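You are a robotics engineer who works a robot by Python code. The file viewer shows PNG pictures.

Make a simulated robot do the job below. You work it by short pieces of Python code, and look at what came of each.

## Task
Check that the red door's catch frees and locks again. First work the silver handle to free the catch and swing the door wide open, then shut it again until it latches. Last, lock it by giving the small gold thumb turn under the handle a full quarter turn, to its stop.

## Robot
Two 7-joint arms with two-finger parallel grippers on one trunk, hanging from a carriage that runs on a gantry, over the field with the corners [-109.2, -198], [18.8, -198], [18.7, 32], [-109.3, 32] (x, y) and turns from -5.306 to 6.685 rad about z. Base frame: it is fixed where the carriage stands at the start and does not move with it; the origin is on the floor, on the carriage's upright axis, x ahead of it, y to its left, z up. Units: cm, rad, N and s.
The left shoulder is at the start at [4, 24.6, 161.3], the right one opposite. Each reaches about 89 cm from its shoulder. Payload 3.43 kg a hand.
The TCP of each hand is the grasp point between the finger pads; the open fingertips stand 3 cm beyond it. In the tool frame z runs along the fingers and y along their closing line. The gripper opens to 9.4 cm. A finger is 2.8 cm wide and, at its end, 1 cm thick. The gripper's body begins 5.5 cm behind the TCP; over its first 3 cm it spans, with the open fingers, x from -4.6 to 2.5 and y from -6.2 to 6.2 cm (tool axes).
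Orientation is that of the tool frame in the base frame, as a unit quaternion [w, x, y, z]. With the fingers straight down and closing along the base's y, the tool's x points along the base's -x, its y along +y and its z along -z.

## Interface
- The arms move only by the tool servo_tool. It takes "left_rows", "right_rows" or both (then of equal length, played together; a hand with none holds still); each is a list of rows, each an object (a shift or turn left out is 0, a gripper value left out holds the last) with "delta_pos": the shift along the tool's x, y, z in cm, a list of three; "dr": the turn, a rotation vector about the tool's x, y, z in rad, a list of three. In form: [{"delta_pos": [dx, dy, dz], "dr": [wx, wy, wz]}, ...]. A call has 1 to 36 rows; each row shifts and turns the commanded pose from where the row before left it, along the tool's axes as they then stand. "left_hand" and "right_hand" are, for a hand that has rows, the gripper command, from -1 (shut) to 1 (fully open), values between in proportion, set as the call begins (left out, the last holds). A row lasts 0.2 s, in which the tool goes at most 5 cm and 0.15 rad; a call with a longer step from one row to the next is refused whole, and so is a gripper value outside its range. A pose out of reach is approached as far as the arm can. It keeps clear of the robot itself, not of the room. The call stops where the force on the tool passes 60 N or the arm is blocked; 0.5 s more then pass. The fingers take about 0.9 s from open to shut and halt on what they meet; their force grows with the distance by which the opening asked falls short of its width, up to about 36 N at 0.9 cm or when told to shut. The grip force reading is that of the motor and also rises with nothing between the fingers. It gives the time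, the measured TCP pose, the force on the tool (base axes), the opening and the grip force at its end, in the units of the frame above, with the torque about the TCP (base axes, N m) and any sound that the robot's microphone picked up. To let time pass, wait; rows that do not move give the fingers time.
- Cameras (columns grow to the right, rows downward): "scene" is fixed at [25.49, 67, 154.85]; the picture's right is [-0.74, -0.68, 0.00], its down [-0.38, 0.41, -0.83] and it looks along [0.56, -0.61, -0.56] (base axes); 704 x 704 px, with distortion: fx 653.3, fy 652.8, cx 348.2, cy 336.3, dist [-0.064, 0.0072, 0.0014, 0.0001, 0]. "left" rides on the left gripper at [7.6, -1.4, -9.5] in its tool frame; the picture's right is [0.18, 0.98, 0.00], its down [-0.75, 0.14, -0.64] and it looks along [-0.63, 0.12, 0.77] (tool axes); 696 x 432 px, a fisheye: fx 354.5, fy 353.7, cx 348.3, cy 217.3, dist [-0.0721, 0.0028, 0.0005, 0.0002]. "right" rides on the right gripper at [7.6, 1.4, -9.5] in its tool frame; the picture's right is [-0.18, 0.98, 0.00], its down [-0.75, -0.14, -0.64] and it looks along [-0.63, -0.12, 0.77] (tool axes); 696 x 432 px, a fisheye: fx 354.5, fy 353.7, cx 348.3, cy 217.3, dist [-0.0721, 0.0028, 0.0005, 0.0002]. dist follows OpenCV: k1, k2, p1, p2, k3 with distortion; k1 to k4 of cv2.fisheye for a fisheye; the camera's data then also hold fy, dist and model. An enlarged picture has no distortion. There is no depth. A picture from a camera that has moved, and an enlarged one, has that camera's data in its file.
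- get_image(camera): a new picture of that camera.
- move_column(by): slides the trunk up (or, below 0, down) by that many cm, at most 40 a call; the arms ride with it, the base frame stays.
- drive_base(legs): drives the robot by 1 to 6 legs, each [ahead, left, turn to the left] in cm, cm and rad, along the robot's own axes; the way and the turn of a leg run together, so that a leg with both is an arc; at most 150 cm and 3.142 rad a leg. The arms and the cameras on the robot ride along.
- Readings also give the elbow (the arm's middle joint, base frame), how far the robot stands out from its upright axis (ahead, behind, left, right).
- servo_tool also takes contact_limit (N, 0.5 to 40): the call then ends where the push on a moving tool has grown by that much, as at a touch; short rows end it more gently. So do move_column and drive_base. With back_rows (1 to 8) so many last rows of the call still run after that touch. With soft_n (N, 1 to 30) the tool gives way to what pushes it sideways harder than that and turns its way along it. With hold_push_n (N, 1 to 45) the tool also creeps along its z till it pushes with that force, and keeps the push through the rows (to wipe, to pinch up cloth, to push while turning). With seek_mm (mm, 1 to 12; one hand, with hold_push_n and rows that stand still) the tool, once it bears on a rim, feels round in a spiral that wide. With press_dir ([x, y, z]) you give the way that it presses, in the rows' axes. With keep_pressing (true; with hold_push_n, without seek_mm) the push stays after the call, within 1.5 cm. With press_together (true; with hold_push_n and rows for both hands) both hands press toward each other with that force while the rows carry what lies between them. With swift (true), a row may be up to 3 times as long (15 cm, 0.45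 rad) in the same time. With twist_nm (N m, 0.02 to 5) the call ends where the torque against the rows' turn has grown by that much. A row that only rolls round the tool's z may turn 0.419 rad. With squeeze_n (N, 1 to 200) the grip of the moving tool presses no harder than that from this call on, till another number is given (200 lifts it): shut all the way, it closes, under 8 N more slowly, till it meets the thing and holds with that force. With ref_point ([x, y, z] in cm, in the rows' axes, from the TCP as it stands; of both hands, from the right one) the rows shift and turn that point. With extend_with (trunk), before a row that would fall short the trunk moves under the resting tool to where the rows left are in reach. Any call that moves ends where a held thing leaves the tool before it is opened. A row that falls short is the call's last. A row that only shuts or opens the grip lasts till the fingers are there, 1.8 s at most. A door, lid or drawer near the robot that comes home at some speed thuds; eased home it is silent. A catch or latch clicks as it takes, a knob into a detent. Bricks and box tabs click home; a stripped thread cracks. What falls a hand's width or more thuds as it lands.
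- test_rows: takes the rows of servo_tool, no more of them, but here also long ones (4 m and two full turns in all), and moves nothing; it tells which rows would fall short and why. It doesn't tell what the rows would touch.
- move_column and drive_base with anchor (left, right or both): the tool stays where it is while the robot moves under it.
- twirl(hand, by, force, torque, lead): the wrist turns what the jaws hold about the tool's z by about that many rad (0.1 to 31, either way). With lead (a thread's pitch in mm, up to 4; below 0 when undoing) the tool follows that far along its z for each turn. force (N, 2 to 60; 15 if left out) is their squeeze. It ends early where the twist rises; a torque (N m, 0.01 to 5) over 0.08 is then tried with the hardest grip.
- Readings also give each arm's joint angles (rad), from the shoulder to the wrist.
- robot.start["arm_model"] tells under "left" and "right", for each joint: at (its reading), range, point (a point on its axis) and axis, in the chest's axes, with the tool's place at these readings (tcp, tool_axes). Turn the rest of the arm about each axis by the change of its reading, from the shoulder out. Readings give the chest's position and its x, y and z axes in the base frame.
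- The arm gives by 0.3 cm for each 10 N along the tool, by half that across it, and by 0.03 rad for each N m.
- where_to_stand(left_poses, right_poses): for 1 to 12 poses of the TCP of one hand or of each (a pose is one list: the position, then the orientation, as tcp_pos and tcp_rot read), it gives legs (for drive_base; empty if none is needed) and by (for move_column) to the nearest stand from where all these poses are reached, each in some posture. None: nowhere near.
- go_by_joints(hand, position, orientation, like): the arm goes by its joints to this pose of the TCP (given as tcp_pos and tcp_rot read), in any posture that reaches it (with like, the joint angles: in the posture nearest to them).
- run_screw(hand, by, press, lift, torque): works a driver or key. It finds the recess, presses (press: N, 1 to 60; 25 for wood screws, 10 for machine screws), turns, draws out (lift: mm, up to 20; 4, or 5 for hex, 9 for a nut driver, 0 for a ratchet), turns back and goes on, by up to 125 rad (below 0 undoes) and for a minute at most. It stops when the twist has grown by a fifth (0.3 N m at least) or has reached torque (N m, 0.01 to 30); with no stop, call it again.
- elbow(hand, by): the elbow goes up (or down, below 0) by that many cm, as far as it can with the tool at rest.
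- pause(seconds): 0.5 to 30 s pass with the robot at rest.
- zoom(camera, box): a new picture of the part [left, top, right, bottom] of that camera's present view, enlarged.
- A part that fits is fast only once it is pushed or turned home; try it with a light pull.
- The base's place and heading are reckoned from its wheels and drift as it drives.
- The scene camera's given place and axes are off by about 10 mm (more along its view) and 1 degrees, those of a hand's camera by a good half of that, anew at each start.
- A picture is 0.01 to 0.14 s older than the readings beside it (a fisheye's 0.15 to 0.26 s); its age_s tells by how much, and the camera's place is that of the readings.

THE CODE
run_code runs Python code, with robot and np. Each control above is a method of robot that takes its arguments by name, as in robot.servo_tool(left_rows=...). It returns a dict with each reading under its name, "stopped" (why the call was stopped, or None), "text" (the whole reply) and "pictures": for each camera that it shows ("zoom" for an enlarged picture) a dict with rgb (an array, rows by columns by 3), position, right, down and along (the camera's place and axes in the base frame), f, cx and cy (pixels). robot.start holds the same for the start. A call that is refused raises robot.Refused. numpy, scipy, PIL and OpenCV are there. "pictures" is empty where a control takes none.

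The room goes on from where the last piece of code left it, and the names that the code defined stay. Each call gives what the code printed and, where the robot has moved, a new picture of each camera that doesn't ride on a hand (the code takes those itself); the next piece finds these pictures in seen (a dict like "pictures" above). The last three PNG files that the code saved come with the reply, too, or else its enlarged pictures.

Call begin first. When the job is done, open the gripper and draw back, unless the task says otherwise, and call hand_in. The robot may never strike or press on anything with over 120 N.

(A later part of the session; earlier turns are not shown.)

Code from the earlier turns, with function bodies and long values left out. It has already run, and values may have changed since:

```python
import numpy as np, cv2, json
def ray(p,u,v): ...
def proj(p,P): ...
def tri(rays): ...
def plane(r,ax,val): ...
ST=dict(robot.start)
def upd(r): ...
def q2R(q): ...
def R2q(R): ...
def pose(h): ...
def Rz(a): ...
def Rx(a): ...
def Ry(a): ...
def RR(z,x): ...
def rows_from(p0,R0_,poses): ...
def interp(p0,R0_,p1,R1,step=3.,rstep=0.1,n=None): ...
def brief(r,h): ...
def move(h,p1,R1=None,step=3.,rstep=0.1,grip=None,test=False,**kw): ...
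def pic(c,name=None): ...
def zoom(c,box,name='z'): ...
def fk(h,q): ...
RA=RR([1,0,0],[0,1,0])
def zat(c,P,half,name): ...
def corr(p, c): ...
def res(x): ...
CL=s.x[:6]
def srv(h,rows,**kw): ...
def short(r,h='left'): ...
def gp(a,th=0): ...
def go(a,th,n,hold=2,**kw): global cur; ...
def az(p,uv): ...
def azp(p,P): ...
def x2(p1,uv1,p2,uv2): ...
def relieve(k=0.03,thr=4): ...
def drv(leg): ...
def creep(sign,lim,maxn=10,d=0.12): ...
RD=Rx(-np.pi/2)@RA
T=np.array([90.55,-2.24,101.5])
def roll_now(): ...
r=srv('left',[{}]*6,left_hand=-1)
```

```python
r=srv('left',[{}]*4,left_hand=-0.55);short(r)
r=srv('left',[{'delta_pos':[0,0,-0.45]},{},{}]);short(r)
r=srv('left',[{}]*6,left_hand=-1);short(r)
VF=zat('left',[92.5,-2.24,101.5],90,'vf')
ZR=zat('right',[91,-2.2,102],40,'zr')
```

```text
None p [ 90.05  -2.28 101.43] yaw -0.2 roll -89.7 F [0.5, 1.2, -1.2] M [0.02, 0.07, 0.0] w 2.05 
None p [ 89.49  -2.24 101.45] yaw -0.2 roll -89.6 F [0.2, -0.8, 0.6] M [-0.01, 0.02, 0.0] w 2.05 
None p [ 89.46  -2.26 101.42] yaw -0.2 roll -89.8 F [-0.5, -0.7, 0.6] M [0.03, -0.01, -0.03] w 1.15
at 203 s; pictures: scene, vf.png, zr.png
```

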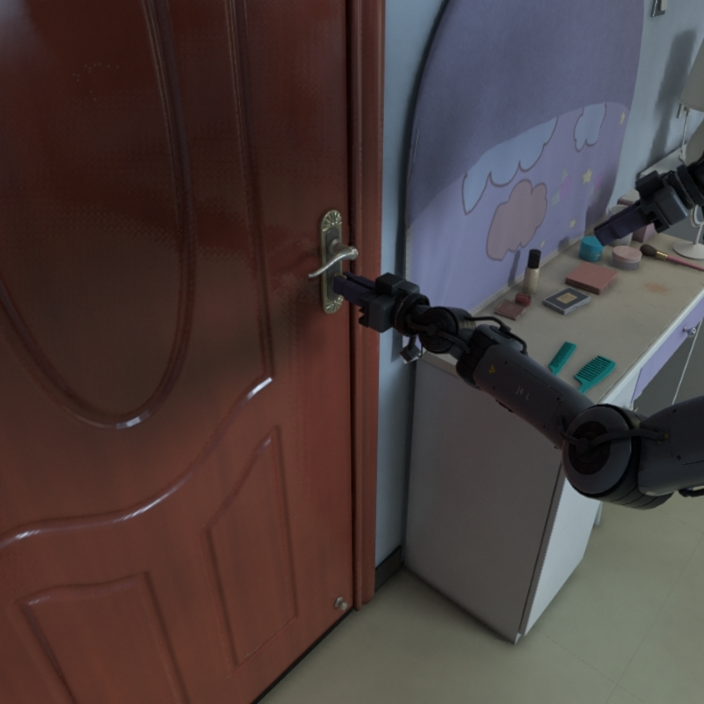

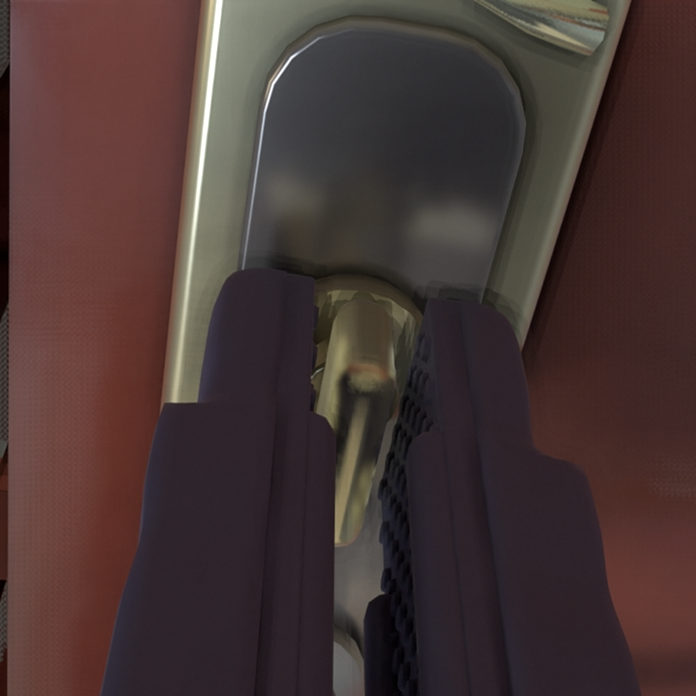

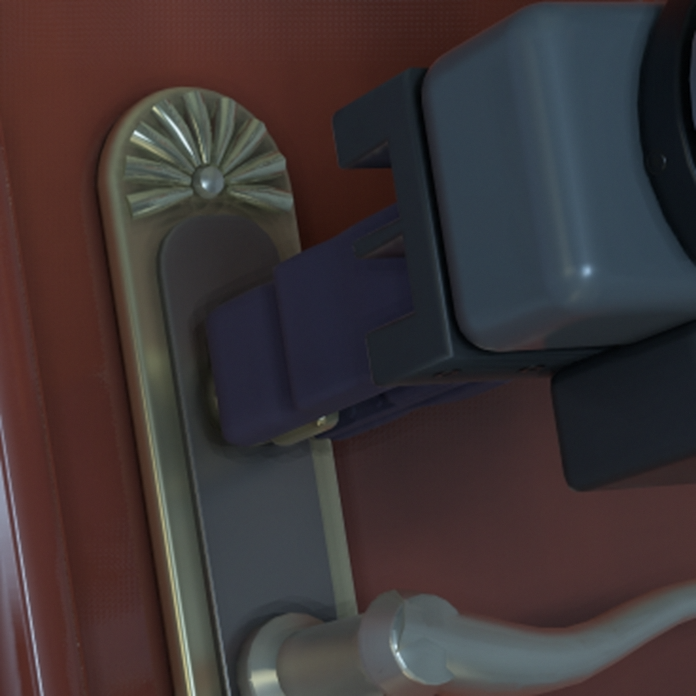

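```python
r=srv('left',[{}]*4,left_hand=-0.55);short(r)
r=srv('left',[{'delta_pos':[0,0,-0.38]},{},{}]);short(r)
r=srv('left',[{}]*6,left_hand=-1);short(r)
VF=zat('left',[92.5,-2.24,101.5],90,'vf')
ZR=zat('right',[91,-2.2,102],40,'zr')
```

```text
None p [ 89.46  -2.26 101.42] yaw -0.0 roll -89.6 F [0.1, 0.7, 0.0] M [-0.02, 0.0, 0.01] w 2.14 
None p [ 89.07  -2.28 101.38] yaw -0.2 roll -89.6 F [-0.5, -0.2, 0.0] M [0.0, 0.0, -0.02] w 2.14 
None p [ 89.07  -2.3  101.38] yaw -0.1 roll -89.3 F [-0.1, 0.7, -0.4] M [0.02, -0.01, 0.05] w 0.68
at 208 s; pictures: scene, vf.png, zr.png
```

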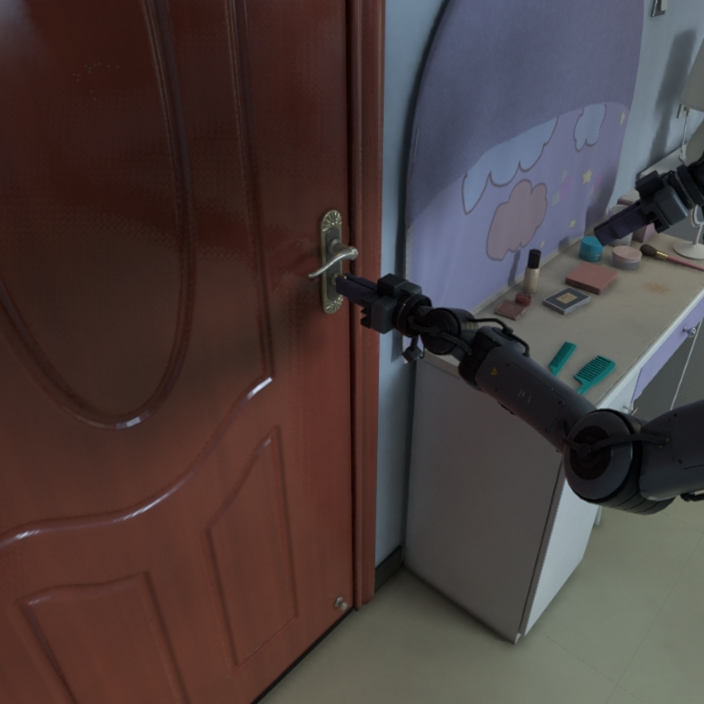

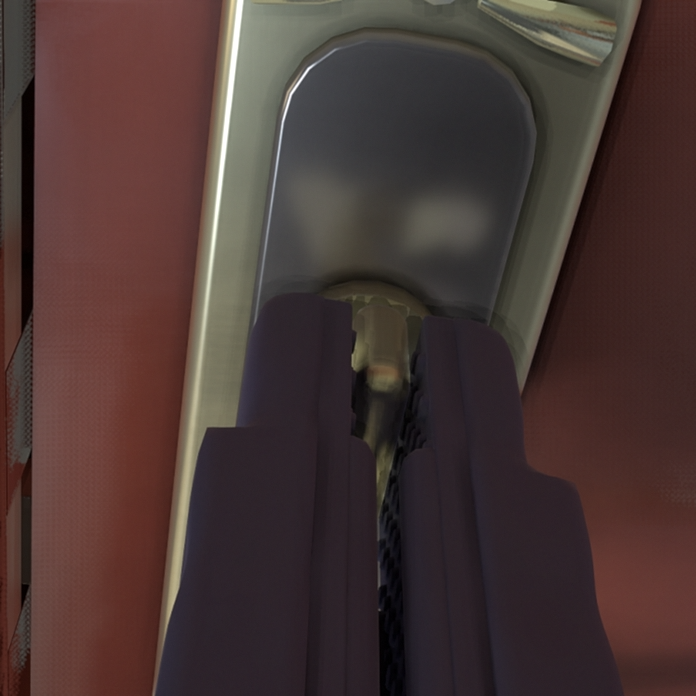

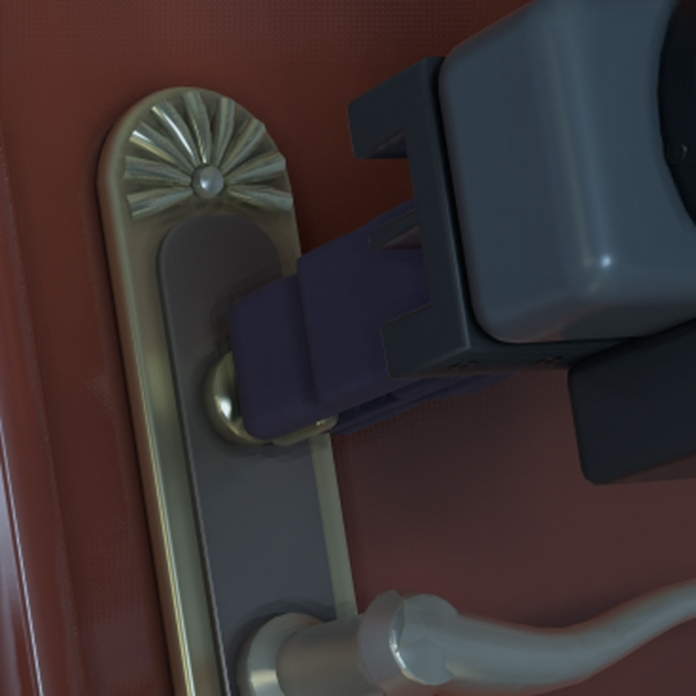

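```python
for i in range(5):
    r=srv('left',[{'dr':[0,0,np.radians(2)]},{},{},{}]);print('%.1f'%roll_now(),end=' ');short(r)
    if abs(ST['left_moment'][0])>0.25:break
VF=zat('left',[92.5,-2.24,101.5],90,'vf')
```

```text
2.0 None p [ 89.11  -2.29 101.38] yaw -0.1 roll -87.9 F [-0.4, -0.3, -0.8] M [-0.09, -0.06, 0.0] w 0.68 
4.2 None p [ 89.16  -2.28 101.42] yaw -0.0 roll -85.8 F [-0.9, -1.4, 0.8] M [-0.01, 0.04, 0.06] w 0.68 
5.9 None p [ 89.16  -2.27 101.42] yaw -0.1 roll -84.1 F [-2.4, -1.5, 1.0] M [-0.02, 0.09, 0.02] w 0.68 
8.1 None p [ 89.15  -2.27 101.42] yaw -0.2 roll -81.9 F [-0.1, -0.8, 0.9] M [-0.02, -0.04, 0.0] w 0.68 
9.8 None p [ 89.15  -2.26 101.42] yaw -0.1 roll -80.2 F [-0.3, -0.5, -0.1] M [-0.04, 0.01, 0.03] w 0.68
at 212 s; pictures: scene, vf.png
```

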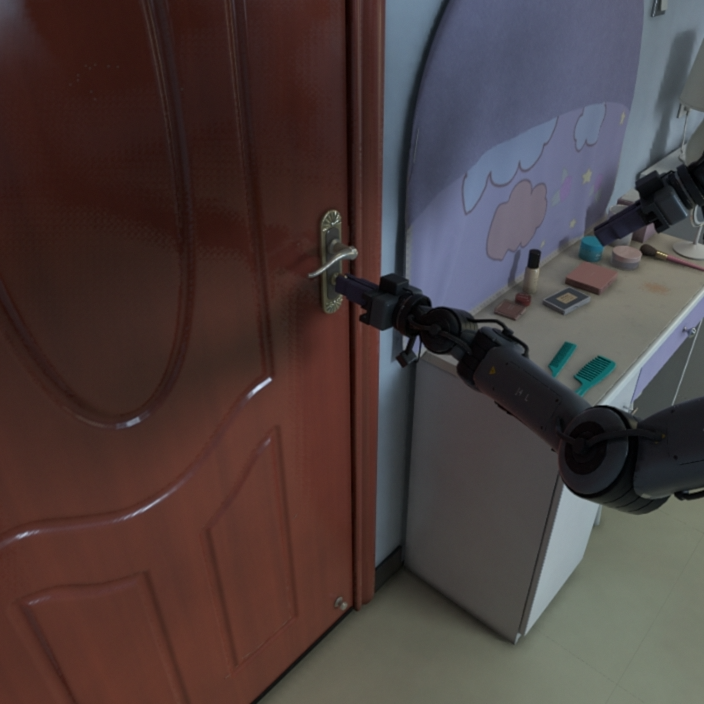

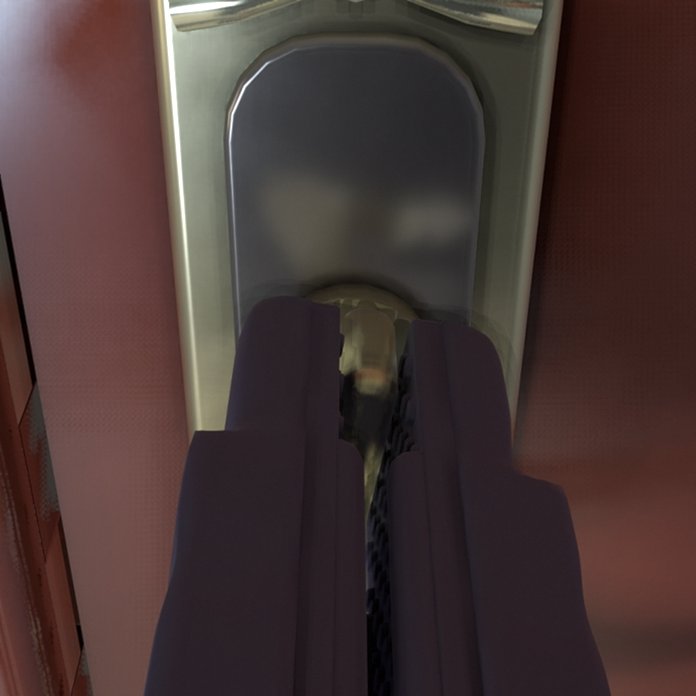

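```python
cmd=10
for d in [8]*9+[3,2,2,1.5,1.5,1.5,1.5,1.5]:
    n=2 if d>4 else 1
    r=srv('left',[{'dr':[0,0,np.radians(d)/n]}]*n+[{},{},{}]);cmd+=d;print(cmd,'%.1f'%roll_now(),end=' ');short(r)
    if r['stopped'] or abs(ST['left_moment'][0])>0.3 or ST['left_grip_width']>0.8:break
    p,R=pose('left');f=R.T@np.array(ST['left_force'])
    if np.hypot(f[0],f[1])>4.5:
        r=srv('left',[{'delta_pos':[float(0.018*f[0]),float(0.018*f[1]),0]},{},{}]);print('  relief',end=' ');short(r)
VF=zat('left',[92.5,-2.24,101.5],120,'vf')
ZR=zat('right',[91,-2.2,102],40,'zr')
```

```text
18 17.9 None p [ 89.15  -2.24 101.42] yaw -0.0 roll -72.1 F [0.4, 0.4, 0.5] M [0.01, -0.03, 0.04] w 0.68 
26 26.0 None p [ 89.09  -2.14 101.38] yaw -0.0 roll -64.0 F [-0.4, -0.9, 0.5] M [0.01, 0.13, 0.01] w 0.68 
34 34.3 None p [ 89.08  -2.12 101.39] yaw -0.3 roll -55.7 F [-1.6, 0.0, 1.3] M [0.0, 0.03, -0.01] w 0.68 
42 42.4 None p [ 89.12  -2.1  101.4 ] yaw -0.0 roll -47.6 F [-0.1, 0.5, 0.2] M [0.0, 0.08, 0.07] w 0.68 
50 50.3 None p [ 89.14  -2.09 101.42] yaw -0.1 roll -39.7 F [0.1, 0.9, 0.5] M [-0.02, 0.07, 0.04] w 0.68 
58 57.9 None p [ 89.11  -2.07 101.5 ] yaw -0.0 roll -32.1 F [-3.0, 1.4, 4.2] M [-0.04, 0.13, 0.0] w 0.68 
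66 65.8 None p [ 89.11  -2.06 101.52] yaw -0.2 roll -24.2 F [-1.8, 2.7, 2.9] M [-0.08, -0.02, -0.05] w 0.68 
74 74.2 None p [ 89.11  -2.05 101.54] yaw -0.1 roll -15.8 F [-1.7, 2.0, 3.3] M [-0.02, 0.1, -0.03] w 0.68 
82 82.0 None p [ 89.14  -1.93 101.6 ] yaw -0.1 roll -8.0 F [-3.1, 0.8, 3.9] M [-0.02, 0.0, -0.06] w 0.68 
85 85.2 None p [ 89.14  -1.93 101.61] yaw -0.3 roll -4.8 F [-1.8, 2.6, 3.9] M [-0.04, 0.1, -0.05] w 0.68 
  relief None p [ 89.14  -1.93 101.61] yaw -0.1 roll -4.8 F [-3.9, 2.2, 2.6] M [0.01, 0.05, 0.01] w 0.68 
87 87.1 None p [ 89.14  -1.93 101.62] yaw -0.1 roll -2.9 F [-2.4, 2.4, 2.4] M [0.02, -0.07, -0.03] w 0.68 
89 89.0 None p [ 89.14  -1.93 101.63] yaw -0.1 roll -1.0 F [-3.2, 1.5, 4.7] M [-0.04, 0.12, 0.02] w 0.68 ['heard: click']
  relief None p [ 89.14  -1.93 101.63] yaw -0.1 roll -0.9 F [-2.5, 1.2, 1.3] M [-0.03, 0.12, 0.0] w 0.68 
90.5 90.1 None p [ 89.14  -1.93 101.63] yaw -0.1 roll 0.1 F [-1.9, 2.1, 1.4] M [-0.3, 0.07, -0.05] w 0.68 
92.0 90.4 None p [ 89.14  -1.93 101.64] yaw -0.1 roll 0.4 F [-1.2, 3.1, 0.9] M [-1.0, 0.11, -0.05] w 0.68
at 228 s; pictures: scene, vf.png, zr.png
```

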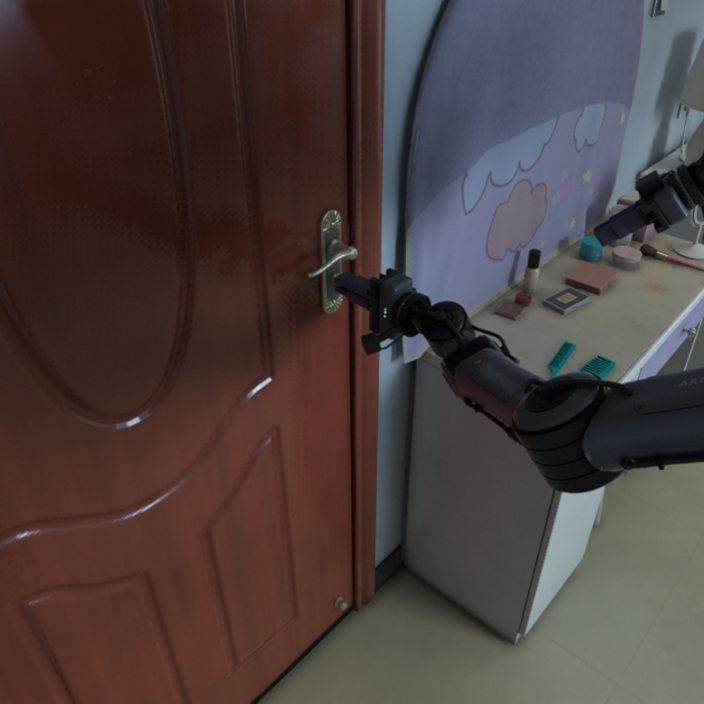

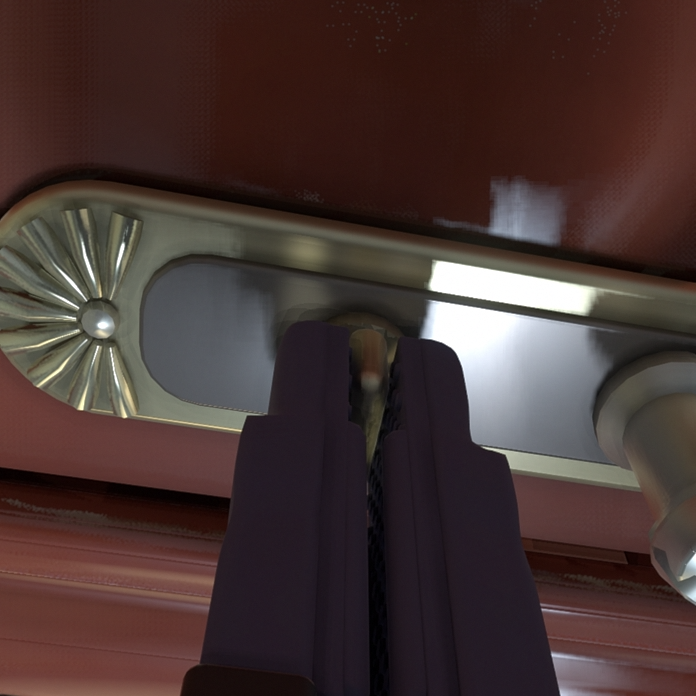

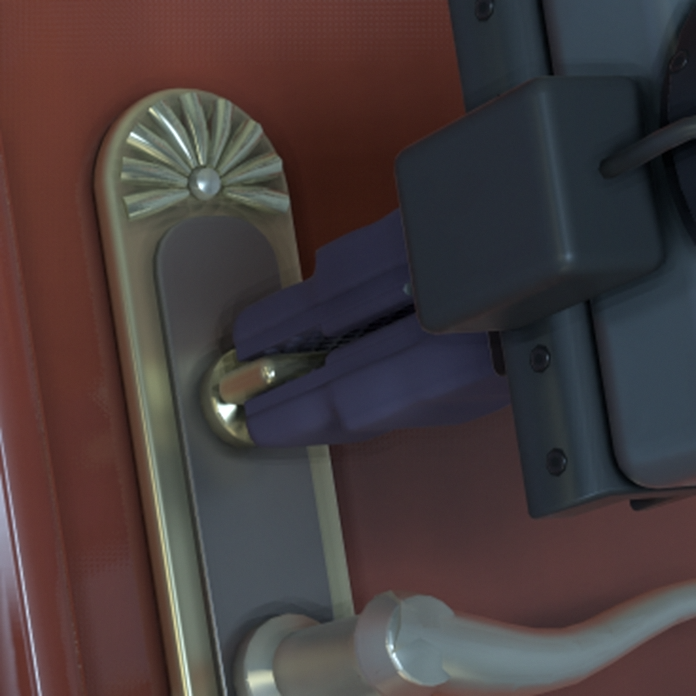

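```python
r=srv('left',[{'dr':[0,0,np.radians(-1.5)]},{},{}]);print('%.1f'%roll_now(),end=' ');short(r)
r=srv('left',[{}]*5,left_hand=-0.5);short(r)
r=srv('left',[{'delta_pos':[0,0,-1.0]}]*8);short(r)
move('left',[79,-3,102],RA,grip=1.0)
VG=zat('left',[92.5,-2.24,103],110,'vg')
ZS=zoom('scene',[280,200,400,320],'zs')
ZR=zat('right',[92,-2.2,104],50,'zr')
```

```text
90.1 None p [ 89.14  -1.93 101.63] yaw -0.1 roll 0.1 F [-1.5, 1.6, 0.7] M [-0.36, 0.15, -0.05] w 0.68 
None p [ 89.    -2.02 101.63] yaw -0.2 roll 0.5 F [-0.6, 0.4, -0.7] M [-0.05, 0.0, 0.01] w 2.4 
None p [ 81.    -2.1  101.59] yaw -0.2 roll 0.6 F [-0.2, -0.1, 0.1] M [0.04, -0.02, -0.03] w 2.4 
left stop: None p [ 79.34  -2.9  101.95] z [ 1.    -0.004  0.   ] x [0.004 1.    0.   ] F [-0.1, 0.0, 0.0] M [-0.01, -0.02, 0.0] w 9.42 g 0.1
   q [0.794, 0.375, -1.463, 1.381, 0.969, -0.625, -0.845] elb [38.89, 22.39, 109.12] base [11.69, -11.99, 0.005] chest [11.61, -11.88, 131.54]
   >> left joints allow a turn about the tool's z of: [3.316, -4.189]
at 234 s; pictures: scene, vg.png, zs.png, zr.png
```

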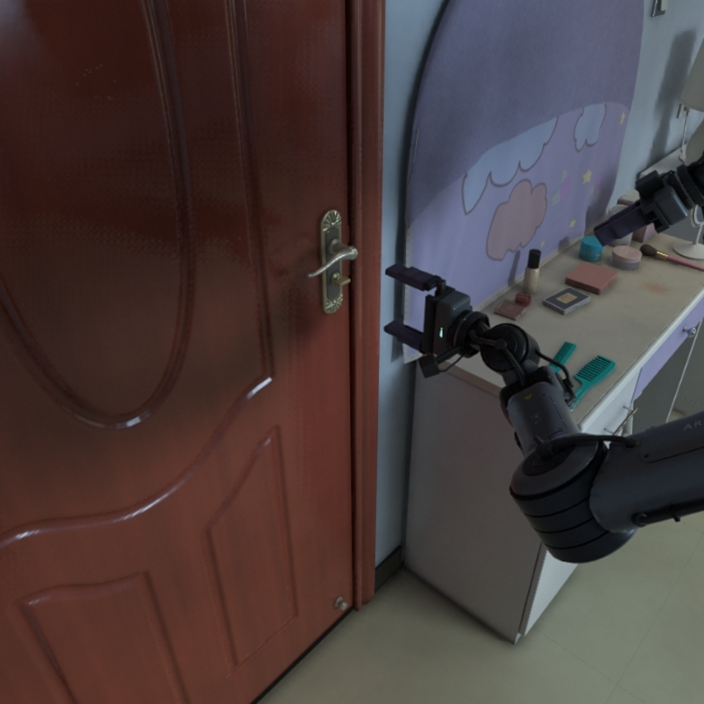

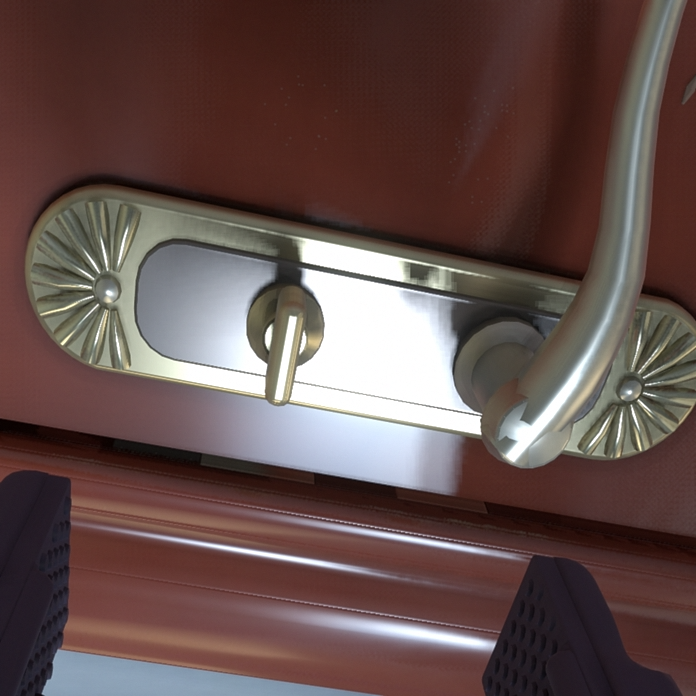

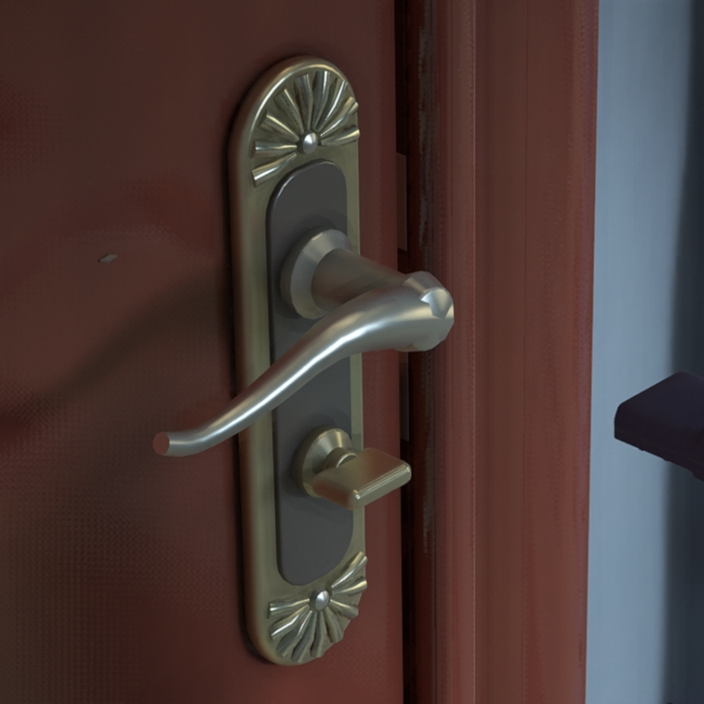

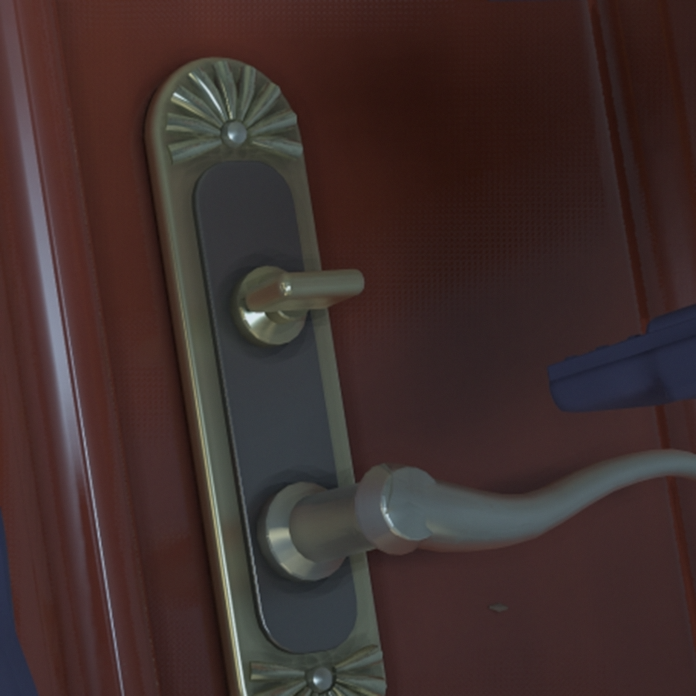

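```python
c=corr(VG,CL);a=plane(ray(c,296,312),0,92.0);b=plane(ray(c,277,400),0,92.0)
print('blade ends',a,b,'tilt deg',np.degrees(np.arctan2(a[2]-b[2],a[1]-b[1])))
move('left',[66,6,104],RA)
upd(robot.servo_tool(right_rows=[{}]*5,right_hand=1))
r=upd(robot.pause(seconds=3));brief(r,'left');brief(r,'right')
ZS=zoom('scene',[280,200,400,320],'zs')
```

```text
blade ends [ 92.     -0.991 101.615] [ 92.     -3.193 101.564] tilt deg 1.3252752412686715
left stop: None p [ 65.74   5.92 103.98] z [ 1.     0.004 -0.002] x [-0.004  1.    -0.002] F [0.0, 0.9, 1.1] M [0.0, -0.01, -0.01] w 9.42 g 0.1
   q [0.571, 0.726, -1.45, 1.953, 1.241, -0.579, -1.154] elb [30.5, 33.0, 108.83] base [11.69, -12.0, 0.005] chest [11.61, -12.03, 131.64]
   >> left joints allow a turn about the tool's z of: [1.92, -4.712]
left stop: None p [ 65.72   5.92 103.95] z [ 1.     0.006 -0.002] x [-0.006  1.     0.   ] F [1.0, 0.4, 0.8] M [0.0, -0.01, -0.02] w 9.42 g 0.0
   q [0.571, 0.726, -1.45, 1.951, 1.241, -0.579, -1.154] elb [30.66, 32.62, 108.96] base [11.69, -12.0, 0.005] chest [11.59, -12.02, 131.63]
right stop: None p [ 59.87 -31.88 111.15] z [ 0.676  0.325 -0.662] x [-0.595 -0.29  -0.75 ] F [-0.2, -0.3, 0.2] M [0.03, -0.01, -0.01] w 9.4 g 0.1
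   q [1.564, 1.225, -1.651, 2.353, -0.763, -0.534, 2.009] elb [30.08, -67.41, 131.36] base [11.69, -12.0, 0.005] chest [11.59, -12.02, 131.63]
at 241 s; pictures: scene, zs.png
```

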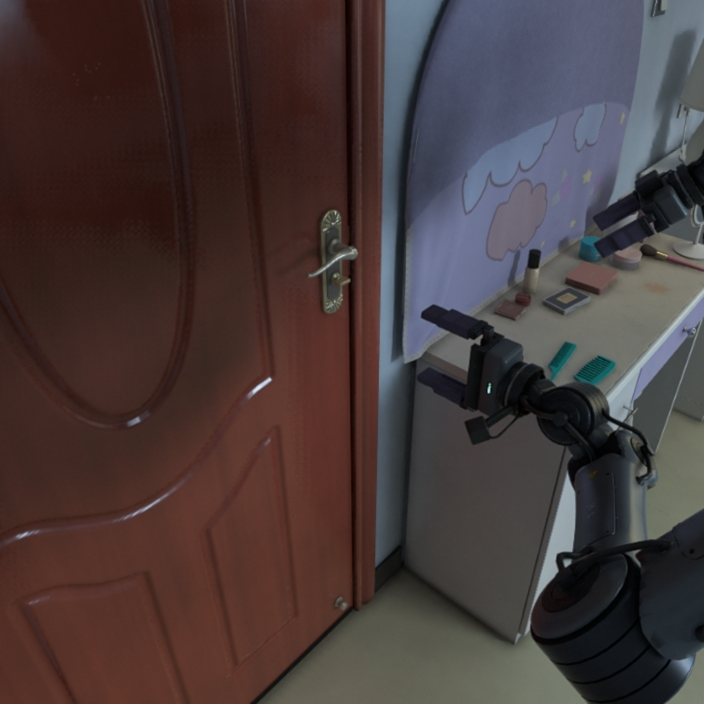

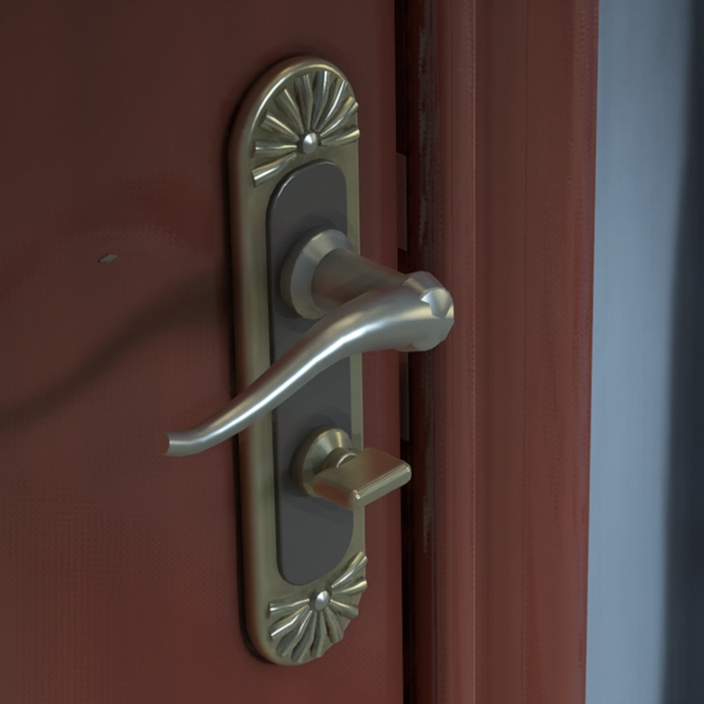

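Request:
hand_in()

```text
Handed in.
```

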